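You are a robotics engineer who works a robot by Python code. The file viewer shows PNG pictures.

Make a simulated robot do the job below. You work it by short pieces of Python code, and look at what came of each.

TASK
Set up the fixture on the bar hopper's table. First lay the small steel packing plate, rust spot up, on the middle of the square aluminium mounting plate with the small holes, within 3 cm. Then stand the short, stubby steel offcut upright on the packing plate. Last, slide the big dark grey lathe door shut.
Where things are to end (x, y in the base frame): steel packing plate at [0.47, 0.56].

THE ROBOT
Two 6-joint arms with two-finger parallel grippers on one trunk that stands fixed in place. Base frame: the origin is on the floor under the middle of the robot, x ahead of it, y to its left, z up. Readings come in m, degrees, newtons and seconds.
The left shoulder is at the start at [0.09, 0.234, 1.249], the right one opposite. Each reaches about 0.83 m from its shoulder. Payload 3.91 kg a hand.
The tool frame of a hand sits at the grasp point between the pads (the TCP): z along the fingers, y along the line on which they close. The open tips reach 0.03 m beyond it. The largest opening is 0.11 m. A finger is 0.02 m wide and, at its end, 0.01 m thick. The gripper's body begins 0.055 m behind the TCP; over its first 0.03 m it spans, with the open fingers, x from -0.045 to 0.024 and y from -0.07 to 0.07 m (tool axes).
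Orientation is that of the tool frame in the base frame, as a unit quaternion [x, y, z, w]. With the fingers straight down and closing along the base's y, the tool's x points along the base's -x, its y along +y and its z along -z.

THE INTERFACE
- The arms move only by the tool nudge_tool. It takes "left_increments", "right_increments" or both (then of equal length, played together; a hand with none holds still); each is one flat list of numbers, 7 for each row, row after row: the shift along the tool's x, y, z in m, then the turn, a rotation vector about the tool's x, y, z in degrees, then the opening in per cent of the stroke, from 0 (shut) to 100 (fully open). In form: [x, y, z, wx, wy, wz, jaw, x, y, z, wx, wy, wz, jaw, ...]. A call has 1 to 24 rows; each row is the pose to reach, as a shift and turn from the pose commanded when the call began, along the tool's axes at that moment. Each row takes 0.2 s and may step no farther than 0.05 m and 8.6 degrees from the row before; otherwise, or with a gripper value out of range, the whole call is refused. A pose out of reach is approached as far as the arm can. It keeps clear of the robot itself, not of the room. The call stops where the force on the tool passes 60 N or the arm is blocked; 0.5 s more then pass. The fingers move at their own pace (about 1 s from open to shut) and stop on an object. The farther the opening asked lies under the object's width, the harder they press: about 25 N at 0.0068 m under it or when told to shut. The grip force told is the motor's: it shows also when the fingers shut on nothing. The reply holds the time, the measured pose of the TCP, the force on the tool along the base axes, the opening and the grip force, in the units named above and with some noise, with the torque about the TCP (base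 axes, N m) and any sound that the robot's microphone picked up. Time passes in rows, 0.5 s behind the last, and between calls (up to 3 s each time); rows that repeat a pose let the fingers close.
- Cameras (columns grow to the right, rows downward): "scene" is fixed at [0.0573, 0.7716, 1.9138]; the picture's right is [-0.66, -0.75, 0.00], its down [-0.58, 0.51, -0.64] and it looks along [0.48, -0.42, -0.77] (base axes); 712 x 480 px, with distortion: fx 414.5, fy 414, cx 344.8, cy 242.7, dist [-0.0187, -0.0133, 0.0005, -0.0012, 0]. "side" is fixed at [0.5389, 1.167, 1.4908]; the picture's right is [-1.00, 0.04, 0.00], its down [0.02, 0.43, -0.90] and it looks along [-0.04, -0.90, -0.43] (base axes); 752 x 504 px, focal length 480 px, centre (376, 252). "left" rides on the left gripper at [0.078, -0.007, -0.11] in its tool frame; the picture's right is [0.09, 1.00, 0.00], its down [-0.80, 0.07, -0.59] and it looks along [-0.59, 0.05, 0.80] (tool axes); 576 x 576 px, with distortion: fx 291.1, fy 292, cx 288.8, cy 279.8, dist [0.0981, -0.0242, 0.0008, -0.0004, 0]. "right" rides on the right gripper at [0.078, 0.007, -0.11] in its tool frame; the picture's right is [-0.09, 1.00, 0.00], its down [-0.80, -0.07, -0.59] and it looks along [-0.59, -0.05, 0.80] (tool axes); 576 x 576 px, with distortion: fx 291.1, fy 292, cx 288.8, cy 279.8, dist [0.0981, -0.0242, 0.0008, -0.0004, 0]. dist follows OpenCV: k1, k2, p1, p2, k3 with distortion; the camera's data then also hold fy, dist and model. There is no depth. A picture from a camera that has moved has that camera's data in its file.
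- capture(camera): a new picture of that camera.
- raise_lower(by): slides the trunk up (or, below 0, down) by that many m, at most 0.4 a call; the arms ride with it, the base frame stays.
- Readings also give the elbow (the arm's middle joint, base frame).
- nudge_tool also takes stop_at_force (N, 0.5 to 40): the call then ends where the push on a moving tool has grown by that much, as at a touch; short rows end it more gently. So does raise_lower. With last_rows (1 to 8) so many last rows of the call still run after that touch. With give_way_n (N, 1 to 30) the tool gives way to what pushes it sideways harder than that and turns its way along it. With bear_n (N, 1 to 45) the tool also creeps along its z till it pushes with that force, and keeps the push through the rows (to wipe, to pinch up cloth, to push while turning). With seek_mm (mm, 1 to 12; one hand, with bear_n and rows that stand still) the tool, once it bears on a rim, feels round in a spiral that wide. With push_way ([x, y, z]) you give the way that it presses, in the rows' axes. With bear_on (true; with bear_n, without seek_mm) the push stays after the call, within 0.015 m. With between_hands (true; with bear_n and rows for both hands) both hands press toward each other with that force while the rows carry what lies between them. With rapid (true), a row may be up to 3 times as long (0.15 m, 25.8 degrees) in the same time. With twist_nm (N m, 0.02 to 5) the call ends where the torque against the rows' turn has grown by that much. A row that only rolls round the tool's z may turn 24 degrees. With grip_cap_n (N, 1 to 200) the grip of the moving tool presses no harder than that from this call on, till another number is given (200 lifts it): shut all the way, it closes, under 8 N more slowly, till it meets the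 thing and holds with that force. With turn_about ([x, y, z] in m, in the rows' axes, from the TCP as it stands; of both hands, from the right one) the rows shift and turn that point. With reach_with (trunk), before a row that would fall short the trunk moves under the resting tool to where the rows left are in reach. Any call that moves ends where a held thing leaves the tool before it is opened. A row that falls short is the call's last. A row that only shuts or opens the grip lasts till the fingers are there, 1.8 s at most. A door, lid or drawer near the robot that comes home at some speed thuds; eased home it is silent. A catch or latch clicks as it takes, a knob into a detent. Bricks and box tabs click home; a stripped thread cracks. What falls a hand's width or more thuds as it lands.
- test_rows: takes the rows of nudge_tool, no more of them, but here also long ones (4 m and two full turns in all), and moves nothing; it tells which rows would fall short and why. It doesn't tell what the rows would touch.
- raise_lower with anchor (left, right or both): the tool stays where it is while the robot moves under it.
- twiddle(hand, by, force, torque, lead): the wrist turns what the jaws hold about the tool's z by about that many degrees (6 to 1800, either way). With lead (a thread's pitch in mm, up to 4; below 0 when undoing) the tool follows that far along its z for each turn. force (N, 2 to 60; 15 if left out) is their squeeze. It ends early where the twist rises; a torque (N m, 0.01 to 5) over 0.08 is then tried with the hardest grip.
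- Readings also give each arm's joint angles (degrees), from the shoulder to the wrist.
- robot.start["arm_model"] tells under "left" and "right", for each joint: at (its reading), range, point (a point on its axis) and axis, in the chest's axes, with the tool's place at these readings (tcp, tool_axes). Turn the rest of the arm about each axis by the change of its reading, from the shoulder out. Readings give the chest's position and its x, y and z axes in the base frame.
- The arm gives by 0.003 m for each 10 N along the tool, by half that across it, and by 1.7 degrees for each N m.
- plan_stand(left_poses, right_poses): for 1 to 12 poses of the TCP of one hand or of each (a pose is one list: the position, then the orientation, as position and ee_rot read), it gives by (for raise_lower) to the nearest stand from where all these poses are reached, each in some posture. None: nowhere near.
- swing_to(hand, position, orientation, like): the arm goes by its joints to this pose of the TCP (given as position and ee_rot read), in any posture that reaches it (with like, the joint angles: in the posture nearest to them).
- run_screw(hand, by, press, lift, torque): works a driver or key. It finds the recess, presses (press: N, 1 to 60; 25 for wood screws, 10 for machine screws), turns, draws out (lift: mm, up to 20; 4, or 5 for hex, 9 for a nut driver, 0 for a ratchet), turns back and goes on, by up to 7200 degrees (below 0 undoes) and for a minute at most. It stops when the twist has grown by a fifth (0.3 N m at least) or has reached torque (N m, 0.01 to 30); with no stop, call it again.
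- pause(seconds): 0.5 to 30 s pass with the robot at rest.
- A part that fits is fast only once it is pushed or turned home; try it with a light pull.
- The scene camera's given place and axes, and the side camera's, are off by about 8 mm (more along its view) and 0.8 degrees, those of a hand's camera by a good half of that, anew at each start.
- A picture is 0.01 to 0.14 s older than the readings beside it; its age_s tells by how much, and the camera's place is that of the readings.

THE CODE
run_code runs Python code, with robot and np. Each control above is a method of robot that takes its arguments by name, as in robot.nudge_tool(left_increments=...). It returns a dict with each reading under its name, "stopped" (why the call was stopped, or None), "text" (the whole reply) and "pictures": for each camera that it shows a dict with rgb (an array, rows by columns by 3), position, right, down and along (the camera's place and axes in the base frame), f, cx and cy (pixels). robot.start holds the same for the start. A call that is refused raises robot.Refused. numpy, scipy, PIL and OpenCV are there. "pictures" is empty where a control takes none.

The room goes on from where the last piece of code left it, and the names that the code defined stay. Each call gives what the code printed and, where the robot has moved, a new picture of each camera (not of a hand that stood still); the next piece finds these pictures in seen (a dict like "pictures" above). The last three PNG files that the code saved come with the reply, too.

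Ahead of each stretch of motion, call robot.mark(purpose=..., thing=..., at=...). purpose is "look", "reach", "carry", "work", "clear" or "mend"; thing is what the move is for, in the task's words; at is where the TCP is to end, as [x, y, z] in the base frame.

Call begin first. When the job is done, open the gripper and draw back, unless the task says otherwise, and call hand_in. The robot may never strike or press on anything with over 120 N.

Request:
begin()

```text
The code runs in /workdir/runs/start0.
clock: 0.0
left_position: [0.257, 0.3523, 1.324]
left_ee_rot: [0.0, 1.0, 0.0, 0.0]
left_ft_force: [-0.4, 0.8, 0.0]
left_moment: [0.01, -0.01, 0.02]
left_grip_width: 0.1101
left_grasp_force: 0.1
left_joint angles: [36.7, 131.4, 0.0, 125.6, -35.9, 97.8, -145.0]
left_elbow: [0.0122, 0.5034, 1.4643]
right_position: [0.6195, 0.072, 1.3084]
right_ee_rot: [0.0, 1.0, 0.0, -0.002]
right_ft_force: [0.2, -0.1, 0.1]
right_moment: [-0.02, 0.02, 0.01]
right_grip_width: 0.11
right_grasp_force: 0.1
right_joint angles: [116.1, -6.9, 0.0, 7.7, 25.1, -114.8, 31.8]
right_elbow: [0.3828, -0.0663, 1.3969]
trunk travel left (down, up): [-0.74, 0.2]
chest position: [0.004, 0.0033, 1.2451]
chest axes: [[1.0, -0.0002, -0.0034], [0.0002, 1.0, -0.0024], [0.0034, 0.0024, 1.0]]
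at 0 s; pictures: scene, right, left, side
```

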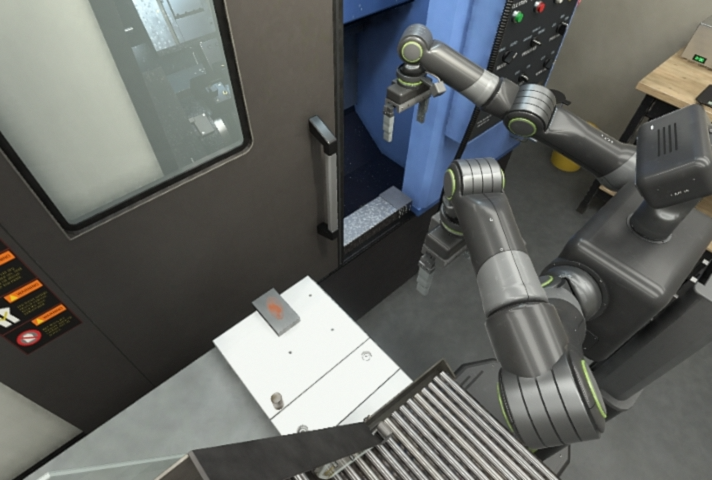

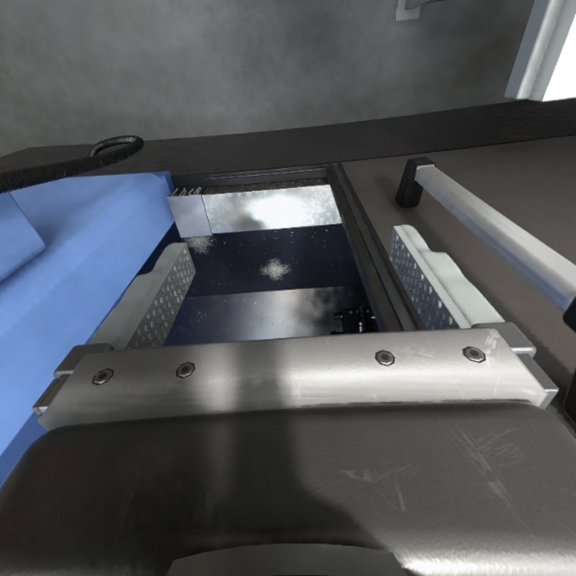

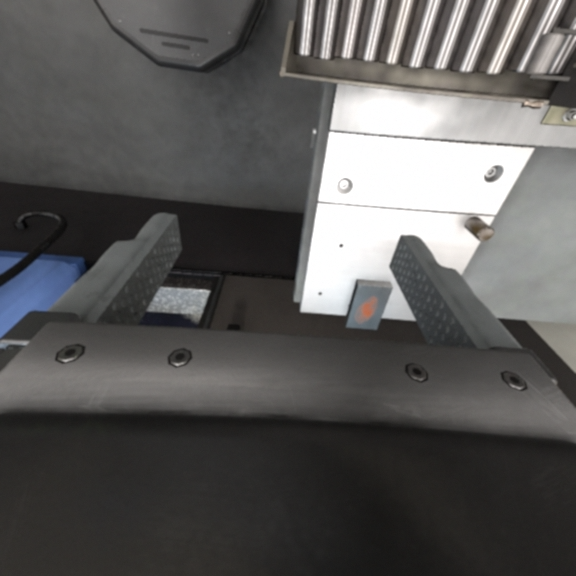

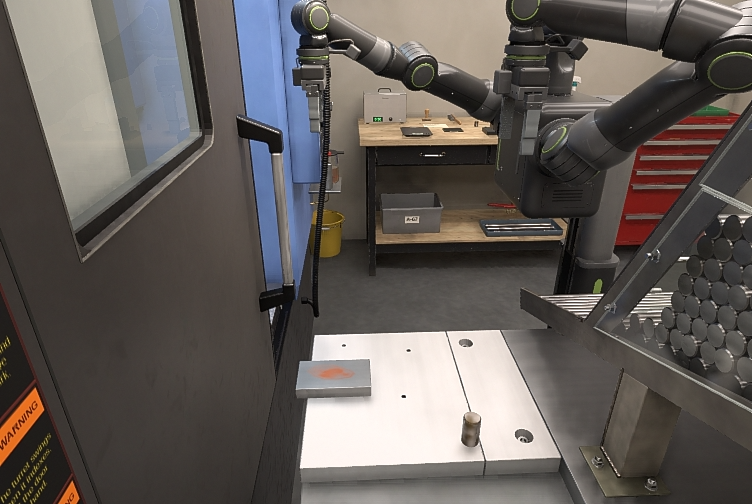

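```python
import numpy as np, cv2
from PIL import Image
S=robot.start
print(S.keys())
for k,p in S['pictures'].items():
    print(k,{a:(b if a!='rgb' else b.shape) for a,b in p.items()})
print(S['arm_model'])
def crop(p,box,s,name):
    im=Image.fromarray(p['rgb']).crop(box)
    im=im.resize((im.width*s,im.height*s),Image.BICUBIC); im.save(name)
P=S['pictures']
crop(P['side'],(280,310,580,504),4,'a.png')
crop(P['scene'],(200,260,420,450),5,'b.png')
crop(P['left'],(280,110,560,340),4,'c.png')
```

```text
dict_keys(['stopped', 'text', 'clock', 'left_position', 'left_ee_rot', 'left_ft_force', 'left_moment', 'left_grip_width', 'left_grasp_force', 'left_joint angles', 'left_elbow', 'right_position', 'right_ee_rot', 'right_ft_force', 'right_moment', 'right_grip_width', 'right_grasp_force', 'right_joint angles', 'right_elbow', 'trunk travel left (down, up)', 'chest position', 'chest axes', 'pictures', 'arm_model'])
scene {'position': array([0.0573, 0.7716, 1.9138]), 'right': array([-0.6596, -0.7516,  0.    ]), 'down': array([-0.5763,  0.5058, -0.6419]), 'along': array([ 0.4824, -0.4234, -0.7668]), 'f': 414.5, 'cx': 344.8, 'cy': 242.7, 'fy': 414.0, 'dist': array([-0.0187, -0.0133,  0.0005, -0.0012,  0.    ]), 'model': 'radial', 'age_s': 0.022, 'rgb': (480, 712, 3)}
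right {'position': array([0.5428, 0.0805, 1.4169]), 'right': array([ 8.910e-02,  9.961e-01, -2.000e-04]), 'down': array([ 0.8013, -0.0716,  0.594 ]), 'along': array([ 0.5915, -0.053 , -0.8045]), 'f': 291.1, 'cx': 288.8, 'cy': 279.8, 'fy': 292.0, 'dist': array([ 0.0981, -0.0242,  0.0008, -0.0004,  0.    ]), 'model': 'radial', 'age_s': 0.05, 'rgb': (576, 576, 3)}
left {'position': array([0.178 , 0.3445, 1.4345]), 'right': array([-0.0869,  0.9962,  0.0011]), 'down': array([0.8016, 0.0693, 0.5937]), 'along': array([ 0.5915,  0.0525, -0.8046]), 'f': 291.1, 'cx': 288.8, 'cy': 279.8, 'fy': 292.0, 'dist': array([ 0.0981, -0.0242,  0.0008, -0.0004,  0.    ]), 'model': 'radial', 'age_s': 0.048, 'rgb': (576, 576, 3)}
side {'position': array([0.5389, 1.167 , 1.4908]), 'right': array([-0.9992,  0.0402,  0.    ]), 'down': array([ 0.0175,  0.4345, -0.9005]), 'along': array([-0.0362, -0.8998, -0.4348]), 'f': 479.7, 'cx': 376.0, 'cy': 252.0, 'age_s': 0.035, 'rgb': (504, 752, 3)}
{'left': {'at': [36.7, 131.41, 0.0, 125.58, -35.94, 97.83, -144.96], 'range': [[-66.0, 170.0], [-23.0, 147.0], [0.0, 0.0], [2.0, 144.0], [-164.0, 164.0], [-115.0, 115.0], [-172.0, 172.0]], 'point': [[0.0758, 0.1621, 0.0008], [0.0861, 0.2312, 0.0044], [0.0573, 0.3121, 0.0647], [0.0062, 0.498, 0.2172], [0.0862, 0.456, 0.2462], [0.2459, 0.3436, 0.2735], [0.2463, 0.3438, 0.2185]], 'axis': [[0.0008, -0.9683, -0.2497], [0.7998, -0.1492, 0.5814], [0.0, 0.0, 0.0], [0.534, 0.6192, -0.5757], [-0.81, 0.5699, -0.1384], [0.5746, 0.8184, 0.0068], [-0.0056, -0.0043, 1.0]], 'slides': [False, False, False, False, False, False, False], 'tcp': [0.247, 0.3444, 0.0835], 'tool_axes': [[-1.0, 0.0006, -0.0056], [0.0006, 1.0, 0.0043], [0.0056, 0.0043, -1.0]]}, 'right': {'at': [116.09, -6.9, 0.0, 7.7, 25.12, -114.79, 31.83], 'range': [[-66.0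, 170.0], [-23.0, 147.0], [0.0, 0.0], [2.0, 144.0], [-164.0, 164.0], [-115.0, 115.0], [-172.0, 172.0]], 'point': [[0.0758, -0.1679, 0.0], [0.0913, -0.2318, 0.0241], [0.1791, -0.1844, 0.0568], [0.3751, -0.0694, 0.1505], [0.4575, -0.0283, 0.1736], [0.6092, 0.0657, 0.2574], [0.6095, 0.0659, 0.2024]], 'axis': [[-0.0008, -0.9695, 0.2451], [0.4427, -0.2201, -0.8692], [0.0, 0.0, 0.0], [0.3238, -0.8647, 0.3839], [0.7693, 0.4768, 0.4252], [0.5269, -0.8499, -0.0003], [0.0054, 0.0037, -1.0]], 'slides': [False, False, False, False, False, False, False], 'tcp': [0.6102, 0.0664, 0.0675], 'tool_axes': [[-1.0, 0.0005, -0.0054], [0.0005, 1.0, 0.0037], [0.0054, 0.0037, -1.0]]}}
at 0 s; pictures: a.png, b.png, c.png
```

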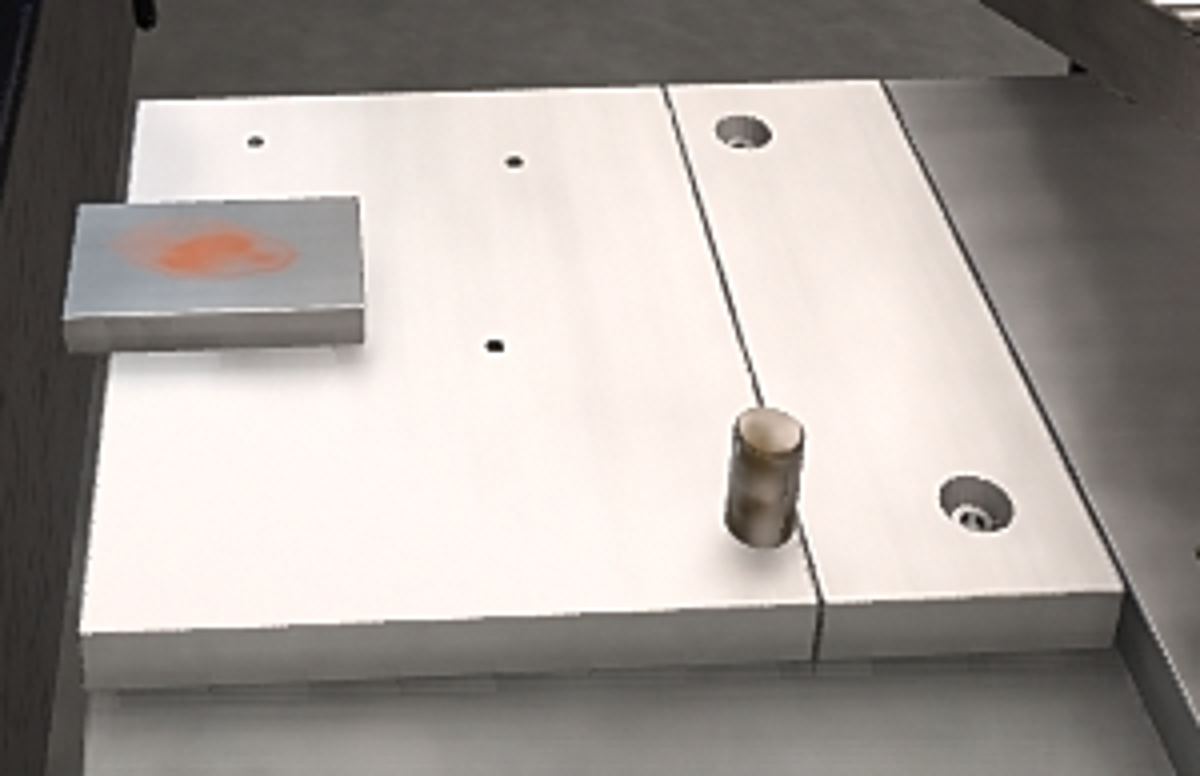

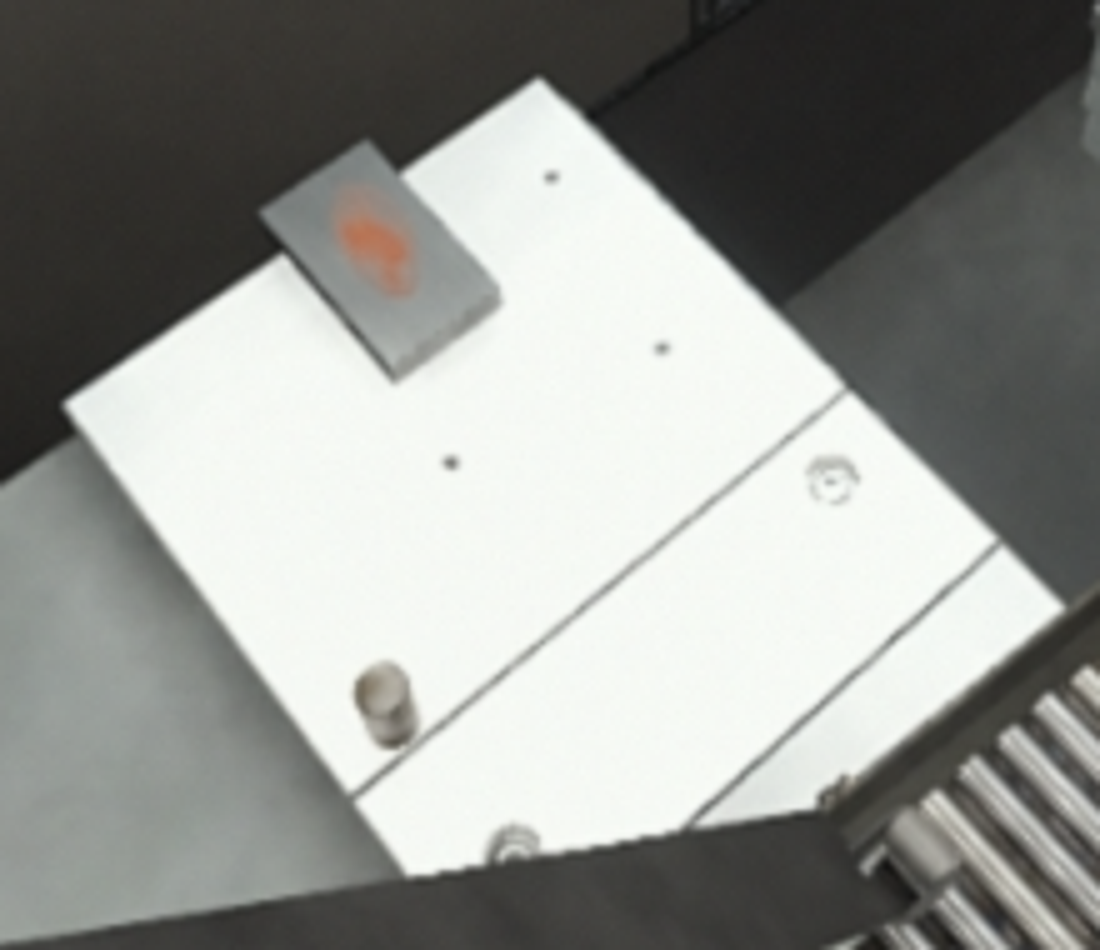

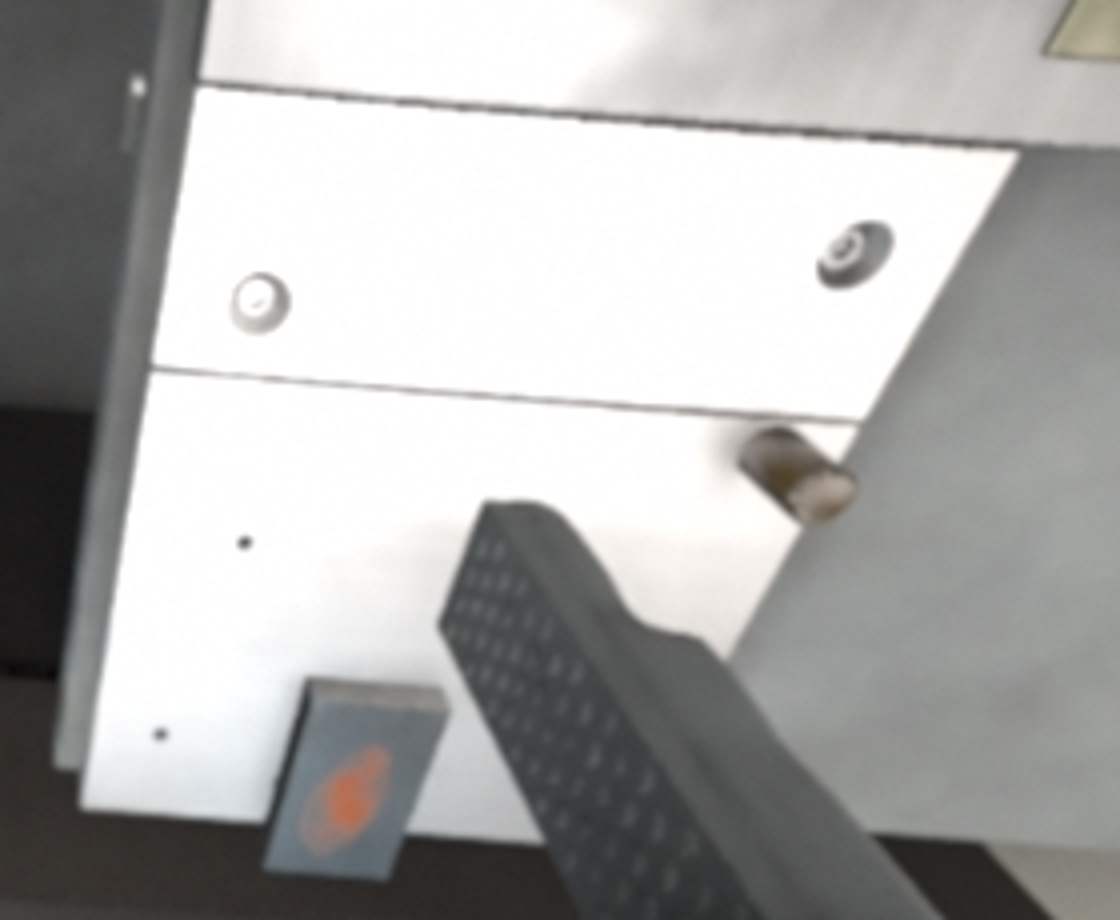

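```python
from scipy.spatial.transform import Rotation as R
from scipy.optimize import least_squares
def KD(p):
    K=np.array([[p['f'],0,p['cx']],[0,p.get('fy',p['f']),p['cy']],[0,0,1.]])
    return K,np.array(p.get('dist',np.zeros(5)),float)
def Rc(p):
    M=np.array([p['right'],p['down'],p['along']]).T
    return R.from_matrix(M).as_matrix()
def ray(p,uv):
    K,D=KD(p); n=cv2.undistortPoints(np.array([[uv]],float),K,D)[0,0]
    d=Rc(p)@np.array([n[0],n[1],1]); return np.array(p['position']),d/np.linalg.norm(d)
def proj(p,X):
    K,D=KD(p); X=np.atleast_2d(np.array(X,float)); Y=(X-p['position'])@Rc(p)
    return cv2.projectPoints(Y,np.zeros(3),np.zeros(3),K,D)[0][:,0]
def tri(obs):
    A=np.zeros((3,3));b=np.zeros(3);rs=[ray(p,uv) for p,uv in obs]
    for o,d in rs:
        M=np.eye(3)-np.outer(d,d);A+=M;b+=M@o
    X=np.linalg.solve(A,b)
    return X,[round(float(np.linalg.norm(np.cross(X-o,d))),4) for o,d in rs]
def onz(p,uv,z):
    o,d=ray(p,uv); return o+d*(z-o[2])/d[2]
def unc(box,s): return lambda u,v:((u+0.5)/s+box[0]-0.5,(v+0.5)/s+box[1]-0.5)
a=unc((280,310),4);b=unc((200,260),5);c=unc((280,110),4)
pts={
'c_far_right':dict(side=a(139,101),scene=b(539,76),left=c(80,806)),
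'c_far_left':dict(side=a(80,633),scene=b(62,404)),
'c_near_right':dict(side=a(664,85),scene=b(847,390),left=c(151,369)),
'c_near_left':dict(side=a(821,602),scene=b(354,798),left=c(861,423)),
'n2_right':dict(side=a(882,80),scene=b(1001,542),left=c(198,83)),
'n2_left':dict(side=a(1123,590),left=c(1021,150)),
'h1':dict(side=a(256,142),scene=b(551,177),left=c(160,734)),
'h2':dict(side=a(514,161),scene=b(662,348),left=c(245,542)),
'h3':dict(side=a(495,346),scene=b(451,462)),
'cb1':dict(side=a(743,132),scene=b(832,480),left=c(260,302)),
'cb2':dict(side=a(976,503),left=c(855,255)),
'p_far_right':dict(side=a(79,205),scene=b(367,139),left=c(263,870)),
'p_far_left':dict(side=a(64,318),scene=b(259,212),left=c(387,881)),
'p_near_right':dict(side=a(358,197),scene=b(499,288),left=c(312,697)),
'p_near_left':dict(side=a(364,305),scene=b(391,368),left=c(447,709)),
'o_top':dict(side=a(769,430),scene=b(381,686),left=c(824,496)),
}
for k,v in pts.items():
    X,e=tri([(P[cn],uv) for cn,uv in v.items()]); print(k,X.round(4),e)
```

```text
c_far_right [0.6292 0.4054 0.9514] [0.0036, 0.0128, 0.0092]
c_far_left [0.6284 0.7104 0.9593] [0.0082, 0.0082]
c_near_right [0.3739 0.4078 0.9542] [0.0013, 0.0106, 0.0105]
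c_near_left [0.3733 0.7101 0.9573] [0.0024, 0.01, 0.0091]
n2_right [0.2667 0.4081 0.9557] [0.0031, 0.0103, 0.0113]
n2_left [0.2639 0.7117 0.9548] [0.0053, 0.0053]
h1 [0.5718 0.4423 0.9531] [0.003, 0.0118, 0.0089]
h2 [0.4528 0.464  0.9549] [0.0016, 0.0113, 0.0102]
h3 [0.4772 0.5816 0.9583] [0.0067, 0.0067]
cb1 [0.343  0.4474 0.9554] [0.0022, 0.0109, 0.0116]
cb2 [0.3027 0.673  0.9553] [0.0049, 0.0049]
p_far_right [0.6454 0.5096 0.9738] [0.004, 0.0117, 0.0077]
p_far_left [0.6444 0.5791 0.9751] [0.0049, 0.0115, 0.0066]
p_near_right [0.5259 0.5102 0.9734] [0.0023, 0.0113, 0.0091]
p_near_left [0.5256 0.578  0.9743] [0.0025, 0.0106, 0.0081]
o_top [0.3878 0.6773 1.0027] [0.0024, 0.0113, 0.0102]
at 0 s; pictures: none, as the robot has not moved
```

```python
crop(P['side'],(220,0,400,340),4,'a.png')
crop(P['scene'],(290,60,480,310),5,'b.png')
crop(P['right'],(140,110,576,360),3,'c.png')
```

```text
at 0 s; pictures: a.png, b.png, c.png
```

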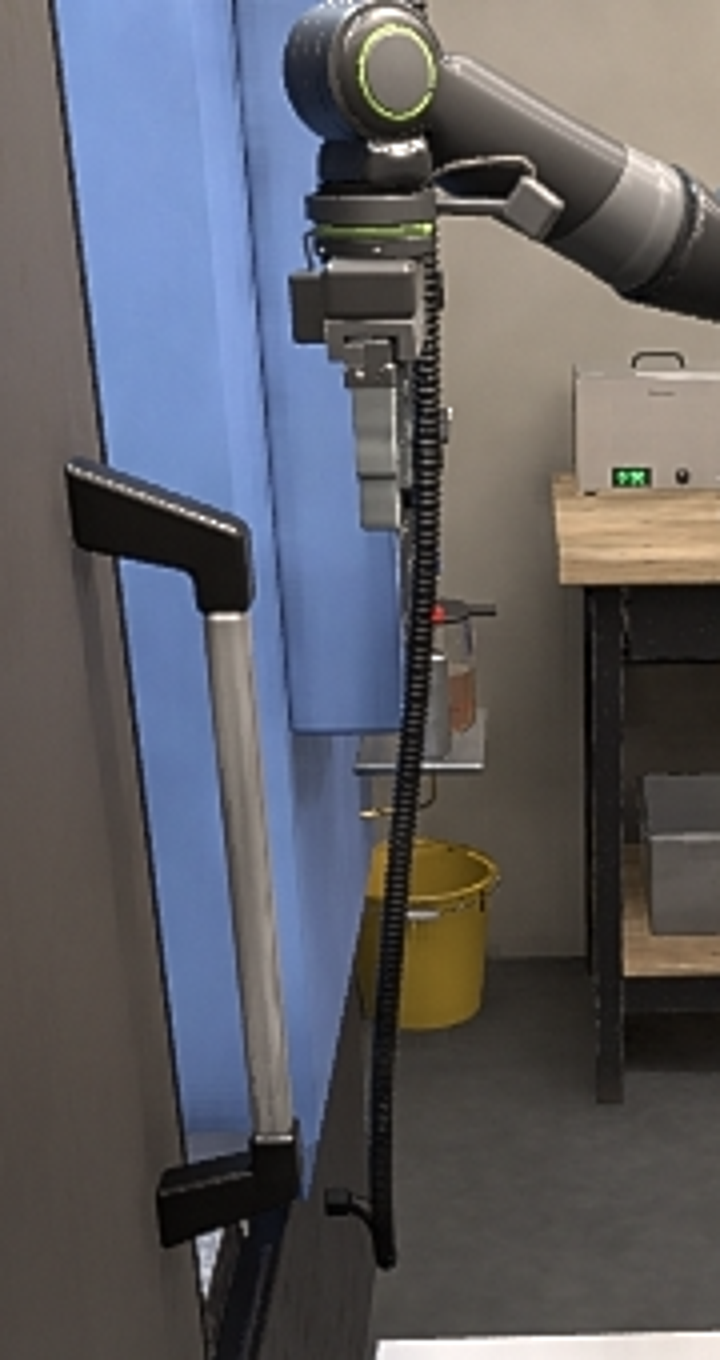

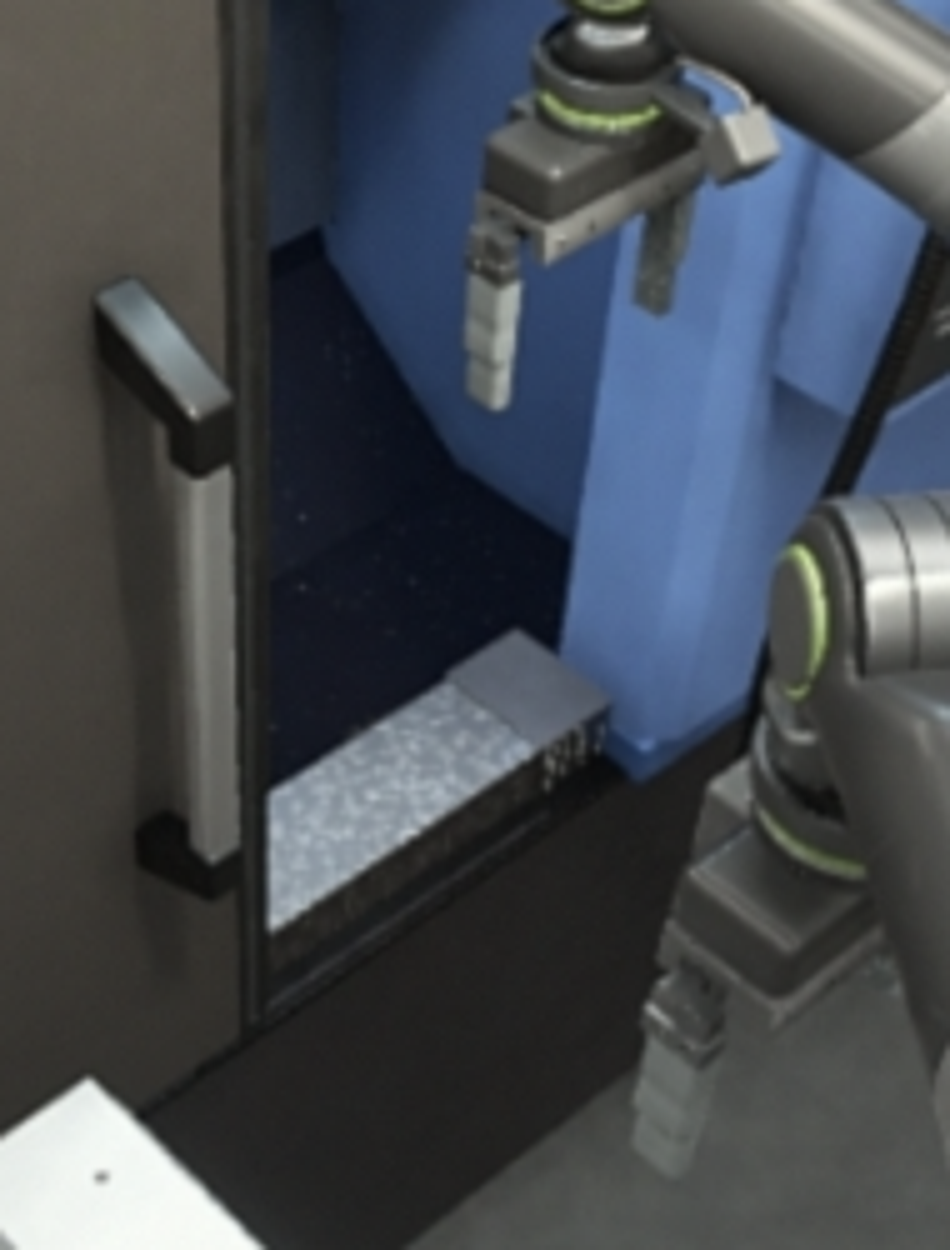

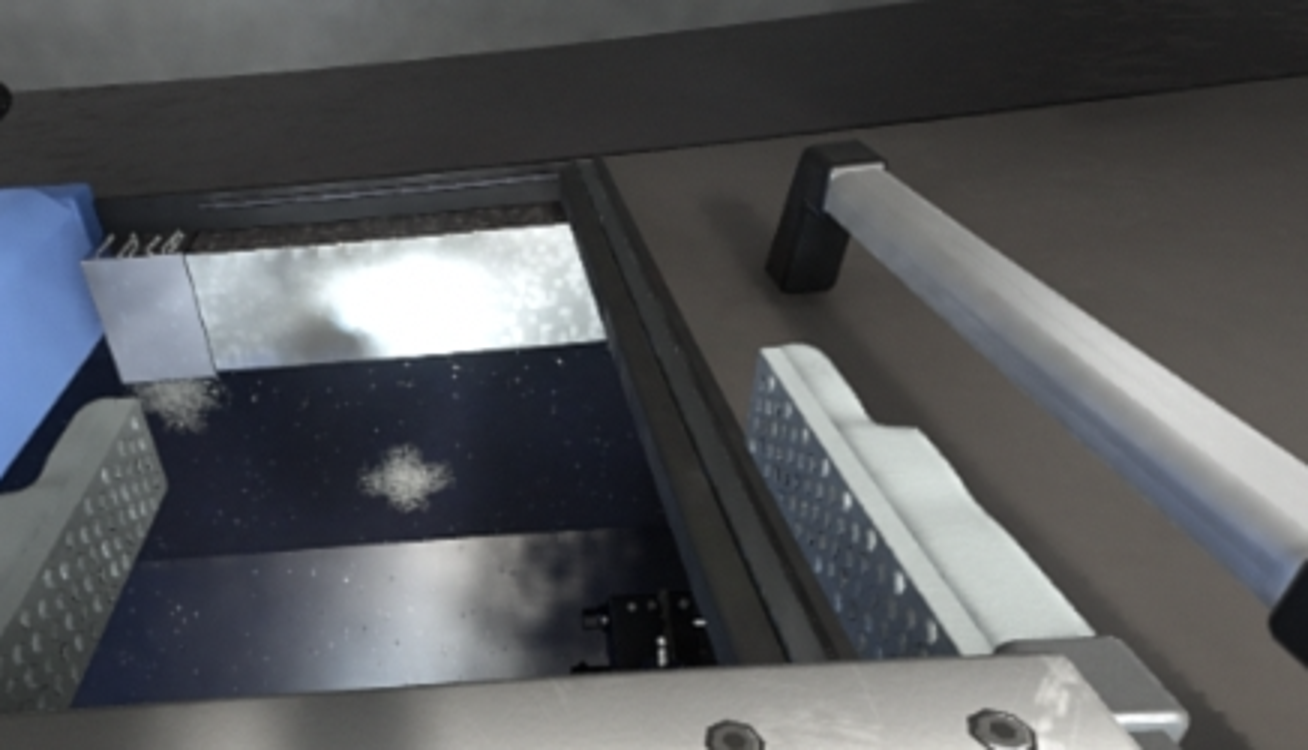

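```python
a2=unc((220,0),4);b2=unc((290,60),5);c2=unc((140,110),3)
pts.update({
'hb':dict(side=a2(274,1135),scene=b2(214,852),right=c2(852,182)),
'ht':dict(side=a2(226,612),scene=b2(202,466)),
'sill1':dict(scene=b2(608,702),right=c2(82,262)),
'sill2':dict(scene=b2(518,629),right=c2(121,382)),
'sill3':dict(scene=b2(445,674),right=c2(216,375)),
'sill4':dict(scene=b2(534,746),right=c2(184,254)),
'doorbot':dict(scene=b2(243,1040),right=c2(600,157)),
})
known={'rf+':(np.array([0.6195,0.072+0.061,1.2784]),dict(scene=b2(490,406),side=a2(381,528))),
       'rf-':(np.array([0.6195,0.072-0.055,1.2784]),dict(scene=b2(650,308))),
       'lf+':(np.array([0.257,0.3523+0.061,1.294]),dict(scene=b2(658,1166)))}
for k,(X,o) in known.items():
    for cn,uv in o.items(): print(k,cn,proj(P[cn],X)[0].round(1),np.round(uv,1))
print(proj(P['side'],[0.257,0.3523+0.061,1.294]),proj(P['side'],[0.257,0.3523-0.055,1.294]))
crop(P['side'],(480,60,600,200),6,'a.png')
for h,T in (('left',S['left_position']),('right',S['right_position'])):
    print(h,[proj(P[h],np.array(T)+[dx,dy,-0.03])[0].round(1) for dy in(-.055,.055) for dx in (-.01,.01)])
crop(P['left'],(100,190,480,350),3,'b.png')
```

```text
rf+ scene [388.7 146.6] [387.6 140.8]
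rf+ side [318.6 131.3] [314.9 131.6]
rf- scene [420.  128.7] [419.6 121.2]
lf+ scene [423.5 300.7] [421.2 292.8]
[[531.80304726 155.82266269]] [[510.74119649 139.7262048 ]]
left [array([184.9, 218.4]), array([189.7, 252. ]), array([394.7, 235.1]), array([383.9, 266.3])]
right [array([179. , 233.2]), array([190.4, 265.2]), array([392.9, 215.6]), array([388.1, 250.1])]
at 0 s; pictures: a.png, b.png
```

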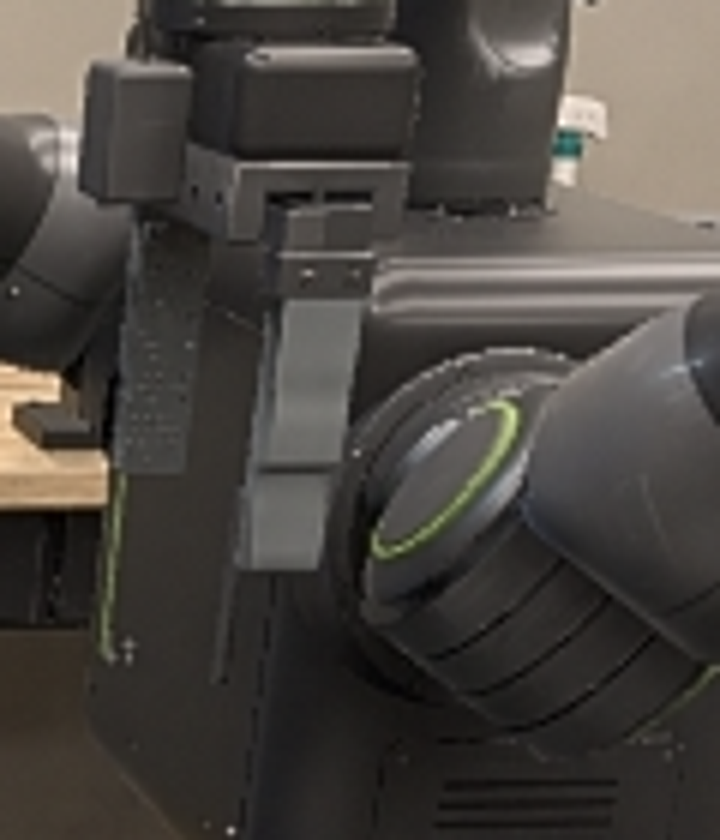

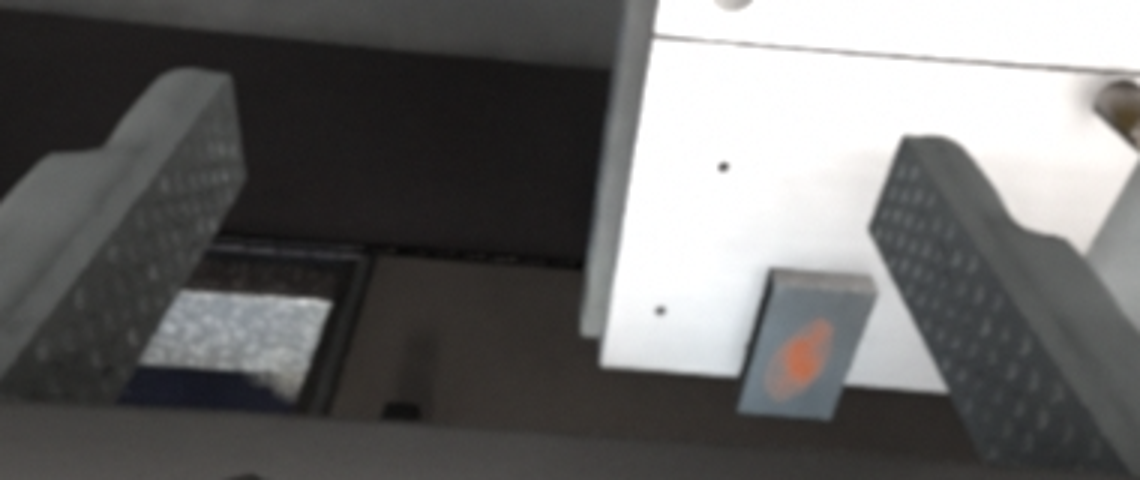

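```python
a3=unc((480,60),6);b3=unc((100,190),3)
TL=np.array(S['left_position']);TR=np.array(S['right_position'])
known['lf+'][1]['side']=a3(281,569)
known['lf-']=(TL+[0,-.055,-.03],dict(side=a3(149,473)))
for i,(uv,d) in enumerate(zip([b3(231,74),b3(246,176),b3(903,137),b3(868,230)],[(dx,dy) for dy in(-.055,.055) for dx in (-.01,.01)])):
    known['lt%d'%i]=(TL+[d[0],d[1],-.03],dict(left=uv))
for i,(uv,d) in enumerate(zip([c2(139,399),c2(168,487),c2(760,348),c2(747,443)],[(dx,dy) for dy in(-.055,.055) for dx in (-.01,.01)])):
    known['rt%d'%i]=(TR+[d[0],d[1],-.03],dict(right=uv))
pts['doorbot']['left']=b3(376,257)
cams=['scene','side','left','right']
def adj(p,x):
    q=dict(p); M=Rc(p); q['position']=np.array(p['position'])+M@x[:3]
    M2=M@R.from_rotvec(x[3:]).as_matrix(); q['right'],q['down'],q['along']=M2.T; return q
names=list(pts)
X0=np.array([tri([(P[cn],uv) for cn,uv in pts[k].items()])[0] for k in names])
flat=[i for i,k in enumerate(names) if k[:2] in('c_','n2','h1','h2','h3','cb')]
pl=[i for i,k in enumerate(names) if k[:2]=='p_']
def res(v):
    C={cn:adj(P[cn],v[6*i:6*i+6]) for i,cn in enumerate(cams)}
    X=v[24:].reshape(-1,3); r=[]
    for i,cn in enumerate(cams):
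        s=1 if i<2 else .6
        r+=list(v[6*i:6*i+3]/(np.array([.006,.006,.012])*s))+list(v[6*i+3:6*i+6]/(np.radians(.6)*s))
    for i,k in enumerate(names):
        w=2 if k in('hb','ht','doorbot') else (1 if k.startswith('sill') else .5)
        for cn,uv in pts[k].items(): r+=list((proj(C[cn],X[i])[0]-uv)/w)
    for k,(Y,o) in known.items():
        for cn,uv in o.items(): r+=list((proj(C[cn],Y)[0]-uv)/(1.2 if cn in('scene','side') else 2.5))
    r+=list((X[flat,2]-X[flat,2].mean())/.0005)+list((X[pl,2]-X[pl,2].mean())/.0005)
    return np.array(r)
sol=least_squares(res,np.r_[np.zeros(24),X0.ravel()],x_scale=.01)
print(sol.cost,len(sol.fun))
CX={cn:sol.x[6*i:6*i+6] for i,cn in enumerate(cams)}
for cn in cams: print(cn,CX[cn][:3].round(4),np.degrees(CX[cn][3:]).round(2))
XP=dict(zip(names,sol.x[24:].reshape(-1,3)))
for k in names: print(k,XP[k].round(4))
C={cn:adj(P[cn],CX[cn]) for cn in cams}
```

```text
15.732182783935277 187
scene [-0.0014  0.0049 -0.002 ] [-0.74  0.32 -0.19]
side [-0.0005  0.0007 -0.0066] [-0.12  0.46  0.34]
left [ 0.0003 -0.0002  0.0084] [-0.07  0.1  -0.28]
right [-0.0021 -0.004  -0.0042] [-0.09  0.15  0.04]
c_far_right [0.6206 0.4096 0.9486]
c_far_left [0.6208 0.7138 0.9488]
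c_near_right [0.3674 0.4109 0.9488]
c_near_left [0.368  0.7135 0.9486]
n2_right [0.2606 0.4112 0.9488]
n2_left [0.2627 0.7141 0.9486]
h1 [0.5645 0.4456 0.9488]
h2 [0.4464 0.4668 0.9489]
h3 [0.4673 0.5849 0.9488]
cb1 [0.3366 0.4504 0.9488]
cb2 [0.3015 0.6747 0.949 ]
p_far_right [0.6384 0.5124 0.9686]
p_far_left [0.6382 0.5817 0.9687]
p_near_right [0.5192 0.5129 0.9684]
p_near_left [0.5195 0.5803 0.9684]
o_top [0.3822 0.6802 0.9945]
hb [0.6842 0.2621 0.9785]
ht [0.6842 0.2646 1.2659]
sill1 [ 0.7895 -0.2511  0.6872]
sill2 [ 0.899  -0.2526  0.6925]
sill3 [ 0.8971 -0.1637  0.6966]
sill4 [ 0.7863 -0.1612  0.6967]
doorbot [0.7502 0.189  0.6541]
at 0 s; pictures: none, as the robot has not moved
```

```python
crop(P['side'],(490,80,752,504),3,'a.png')
crop(P['scene'],(0,340,580,480),3,'b.png')
crop(P['left'],(270,0,576,170),4,'c.png')
AM=S['arm_model']
def fk(h,q,chest=None,axes=None):
    m=AM[h]; chest=np.array(S['chest position'] if chest is None else chest); A=np.array(S['chest axes'] if axes is None else axes).T
    Rm=np.eye(3);t=np.zeros(3);ps=[]
    for i in range(7):
        p=np.array(m['point'][i]);ax=np.array(m['axis'][i]); ps.append(Rm@p+t)
        if np.linalg.norm(ax)<.5: continue
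        Ri=R.from_rotvec(ax/np.linalg.norm(ax)*np.radians(q[i]-m['at'][i])).as_matrix()
        t=t+Rm@(p-Ri@p);Rm=Rm@Ri
    return chest+A@(Rm@np.array(m['tcp'])+t),A@Rm@np.array(m['tool_axes']).T,chest+np.array(ps)@A.T
idx=[0,1,3,4,5,6]
def ik(h,pos,Rt,q0,chest=None):
    rg=np.array(AM[h]['range'])[idx]
    def f(v):
        q=np.zeros(7);q[idx]=v;p,Rm,_=fk(h,q,chest)
        return np.r_[(p-pos),.2*R.from_matrix(Rm.T@Rt).as_rotvec()]
    s=least_squares(f,np.clip(np.array(q0)[idx],rg[:,0]+.01,rg[:,1]-.01),bounds=(rg[:,0],rg[:,1]),xtol=1e-10,ftol=1e-12,gtol=1e-12)
    q=np.zeros(7);q[idx]=s.x;return q,np.linalg.norm(s.fun)
print(fk('left',S['left_joint angles']))
DOWN=R.from_quat([0,1,0,0]).as_matrix()
q=S['left_joint angles']
for p in [(0.35,.41,1.27),(.5,.5,1.15),(.579,.547,1.08),(.579,.547,.982),(.475,.56,.982),(.475,.56,1.06),(.382,.68,1.06),(.382,.68,.99),(.475,.56,1.01)]:
    q,e=ik('left',np.array(p),DOWN,q);print(p,q.round(0),round(e,4),fk('left',q)[2][3].round(3))
```

```text
(array([0.25131202, 0.34765734, 1.32683301]), array([[-1.00001789,  0.00191314,  0.0019906 ],
       [ 0.00188305,  1.00000993,  0.00107714],
       [-0.00199064,  0.00107824, -1.00003102]]), array([[0.07983514, 0.16538676, 1.24525324],
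       [0.0901612 , 0.23449334, 1.24865238],
       [0.06159215, 0.31555513, 1.30884554],
       [0.01107058, 0.50185776, 1.46104835],
       [0.09115502, 0.45988576, 1.48985589],
       [0.25089781, 0.34746967, 1.51683897],
       [0.25109927, 0.34749236, 1.46183705]]))
(0.35, 0.41, 1.27) [  11.  131.    0.  114.  -48.   84. -159.] 0.0 [0.074 0.499 1.477]
(0.5, 0.5, 1.15) [ -32.  147.    0.   97.  -43.   46. -172.] 0.0483 [0.214 0.437 1.496]
(0.579, 0.547, 1.08) [ -45.  147.    0.   92.  -46.   27. -172.] 0.1 [0.251 0.446 1.461]
(0.579, 0.547, 0.982) [ -57.  147.    0.   94.  -49.   11. -172.] 0.1186 [0.275 0.455 1.426]
(0.475, 0.56, 0.982) [ -59.  147.    0.   96.  -49.   20. -172.] 0.0565 [0.278 0.456 1.42 ]
(0.475, 0.56, 1.06) [ -45.  142.    0.   96.  -51.   35. -172.] 0.0509 [0.233 0.469 1.452]
(0.382, 0.68, 1.06) [ -10.   98.    0.   88.  -91.   79. -172.] 0.0557 [0.09  0.583 1.289]
(0.382, 0.68, 0.99) [ -11.   89.    0.   89. -100.   75. -172.] 0.0554 [0.078 0.586 1.235]
(0.475, 0.56, 1.01) [  20.   64.    0.   88. -116.  107. -172.] 0.0227 [0.183 0.546 1.116]
at 0 s; pictures: a.png, b.png, c.png
```

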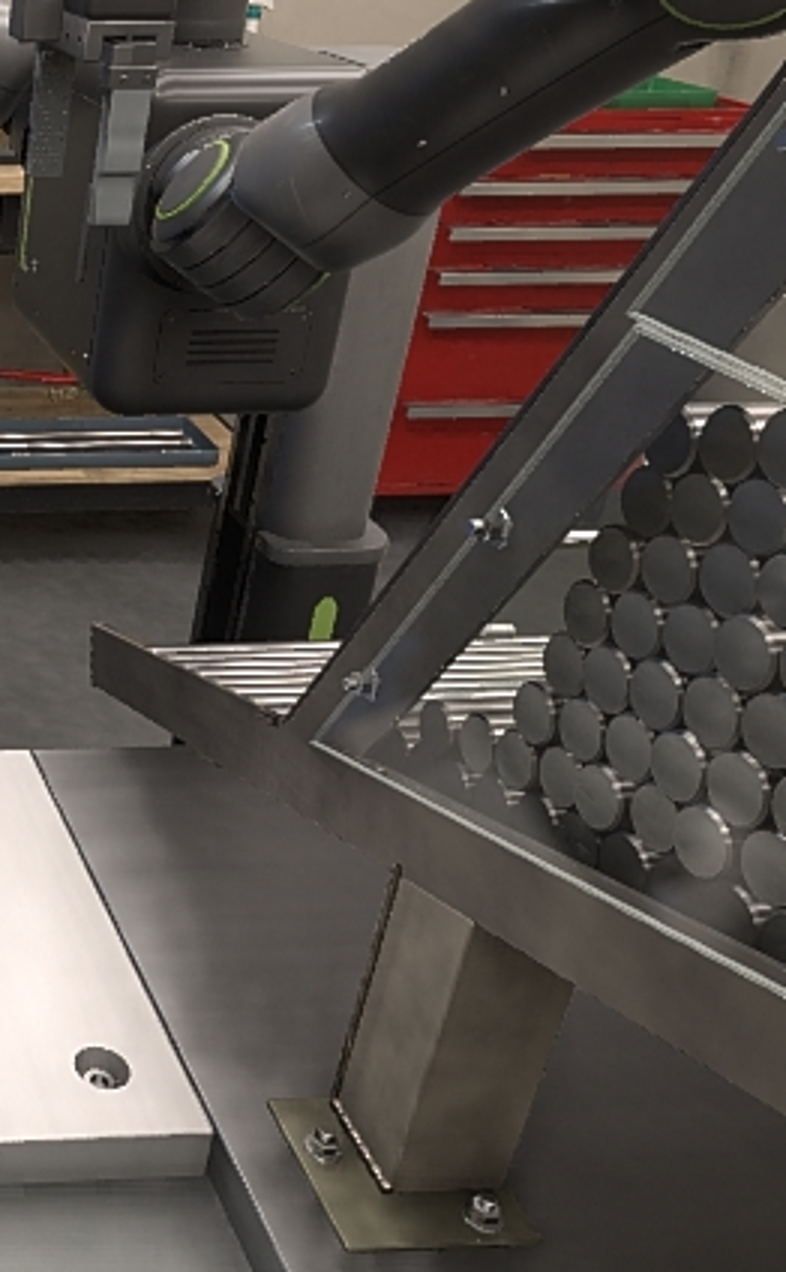

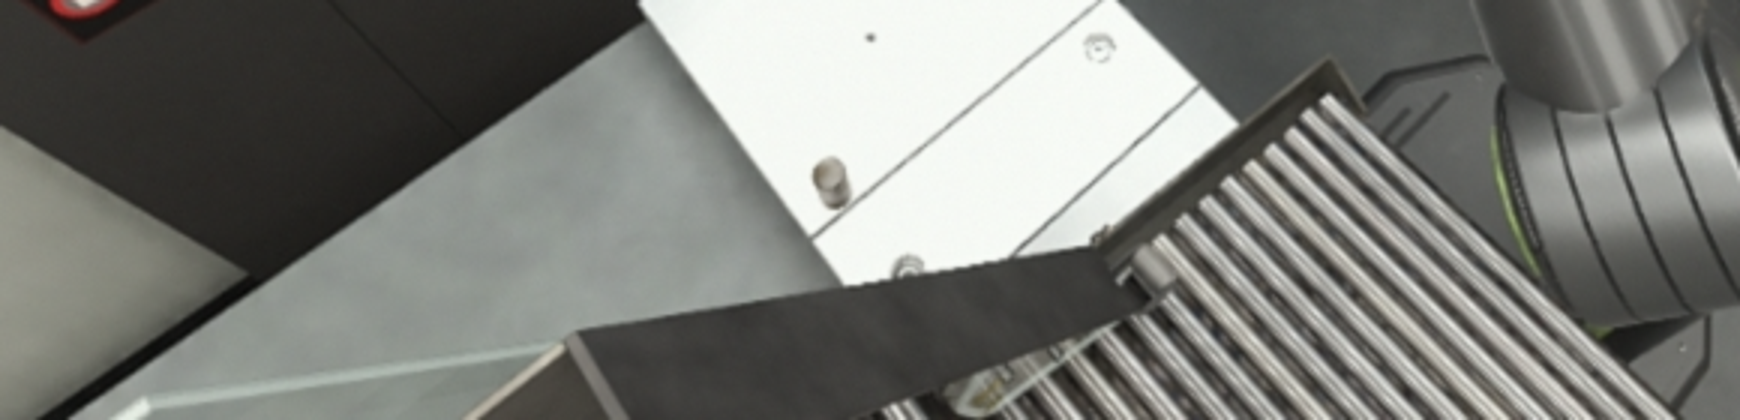

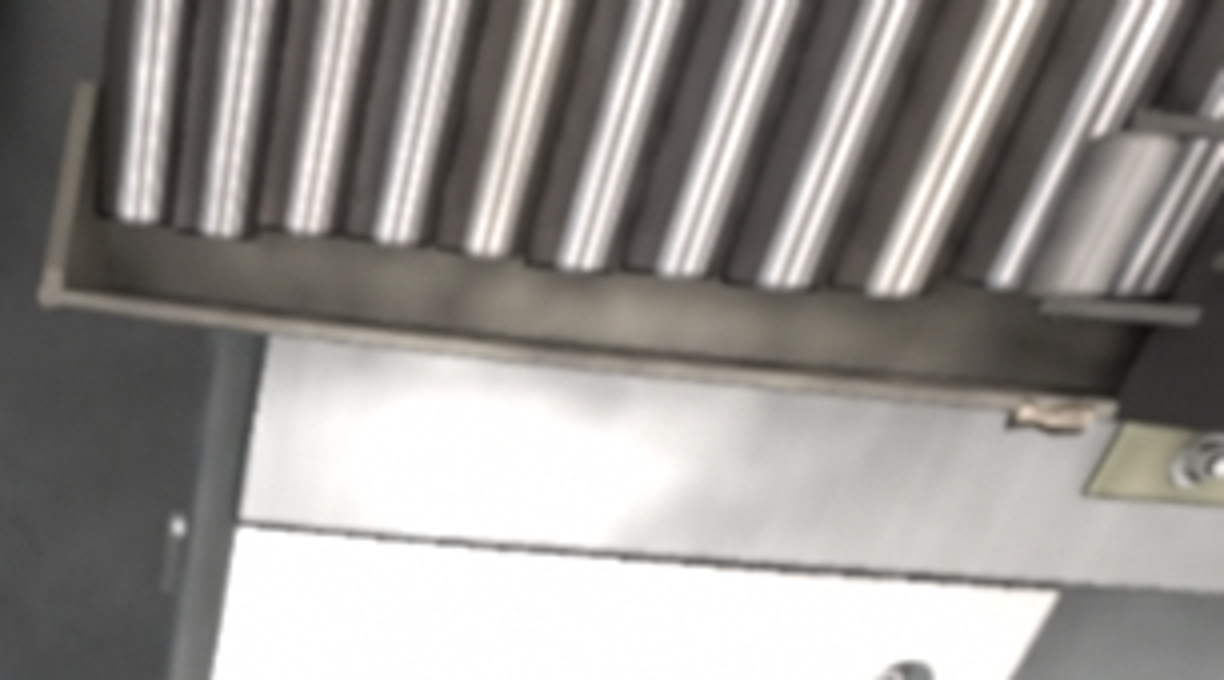

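```python
a4=unc((490,80),3);b4=unc((0,340),3);c4=unc((270,0),4)
print('tray corner',tri([(C['side'],a4(93,624)),(C['scene'],b4(1331,56)),(C['left'],c4(42,300))]))
print('frame foot',tri([(C['side'],a4(283,722)),(C['scene'],b4(1097,246)),(C['left'],c4(1115,415))]))
def onx(p,uv,x):
    o,d=ray(p,uv); return o+d*(x-o[0])/d[0]
print('frame top',onx(C['scene'],b4(576,331),.2),onx(C['side'],a4(786,62),.2))
rng=np.random.default_rng(0)
def allik(h,pos,Rt,dz=0,n=25):
    rg=np.array(AM[h]['range']);out=[];ch=np.array(S['chest position'])+[0,0,dz]
    for i in range(n):
        q,e=ik(h,np.array(pos),Rt,rng.uniform(rg[:,0],rg[:,1]),ch)
        if e<1e-3 and not any(np.abs(q-o).max()<2 for o in out): out.append(q)
    return [(o.round(0).tolist(),fk(h,o,ch)[2][3].round(2).tolist()) for o in out]
for dz in (0,.1,.2):
  for p in [(.579,.547,.982),(.475,.56,.982),(.382,.68,.99)]:
    print(dz,p,allik('left',p,DOWN,dz,15))
print(robot.plan_stand(left_poses=[[.579,.547,.982,0,1,0,0],[.475,.56,.982,0,1,0,0],[.382,.68,.99,0,1,0,0]]))
```

```text
tray corner (array([0.20065138, 0.33569753, 0.9967215 ]), [0.0008, 0.002, 0.0014])
frame foot (array([0.20077106, 0.59152242, 1.09064118]), [0.0015, 0.0026, 0.0021])
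frame top [0.2        0.81566338 1.53376067] [0.2        0.76694782 1.43038495]
0 (0.579, 0.547, 0.982) [([43.0, 47.0, 0.0, 56.0, -142.0, 107.0, 166.0], [0.31, 0.47, 1.1]), ([43.0, 47.0, 0.0, 56.0, 38.0, -107.0, -14.0], [0.31, 0.47, 1.1])]
0 (0.475, 0.56, 0.982) [([22.0, 60.0, 0.0, 82.0, 59.0, -107.0, -2.0], [0.2, 0.53, 1.1])]
0 (0.382, 0.68, 0.99) [([3.0, 80.0, 0.0, 72.0, 79.0, -90.0, -16.0], [0.11, 0.58, 1.18]), ([3.0, 80.0, 0.0, 72.0, -101.0, 90.0, 164.0], [0.11, 0.58, 1.18])]
0.1 (0.579, 0.547, 0.982) [([40.0, 41.0, 0.0, 45.0, 34.0, -94.0, -18.0], [0.31, 0.44, 1.17]), ([40.0, 41.0, 0.0, 45.0, -146.0, 94.0, 162.0], [0.31, 0.44, 1.17])]
0.1 (0.475, 0.56, 0.982) [([18.0, 52.0, 0.0, 74.0, 49.0, -97.0, -8.0], [0.19, 0.5, 1.15]), ([18.0, 52.0, 0.0, 74.0, -131.0, 97.0, 172.0], [0.19, 0.5, 1.15])]
0.1 (0.382, 0.68, 0.99) [([5.0, 67.0, 0.0, 65.0, -113.0, 85.0, 158.0], [0.12, 0.56, 1.21]), ([5.0, 67.0, 0.0, 65.0, 67.0, -85.0, -22.0], [0.12, 0.56, 1.21])]
0.2 (0.579, 0.547, 0.982) [([51.0, 36.0, 0.0, 7.0, -151.0, 67.0, 149.0], [0.36, 0.4, 1.3]), ([51.0, 36.0, 0.0, 7.0, 29.0, -67.0, -31.0], [0.36, 0.4, 1.3])]
0.2 (0.475, 0.56, 0.982) [([19.0, 43.0, 0.0, 59.0, 41.0, -85.0, -16.0], [0.2, 0.47, 1.21]), ([19.0, 43.0, 0.0, 59.0, -139.0, 85.0, 164.0], [0.2, 0.47, 1.21])]
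0.2 (0.382, 0.68, 0.99) [([10.0, 56.0, 0.0, 50.0, -123.0, 77.0, 149.0], [0.15, 0.52, 1.26]), ([10.0, 56.0, 0.0, 50.0, 57.0, -77.0, -31.0], [0.15, 0.52, 1.26])]
{'stopped': None, 'text': 'by: 0.0', 'by': 0.0, 'pictures': {}}
at 0 s; pictures: scene, side
```

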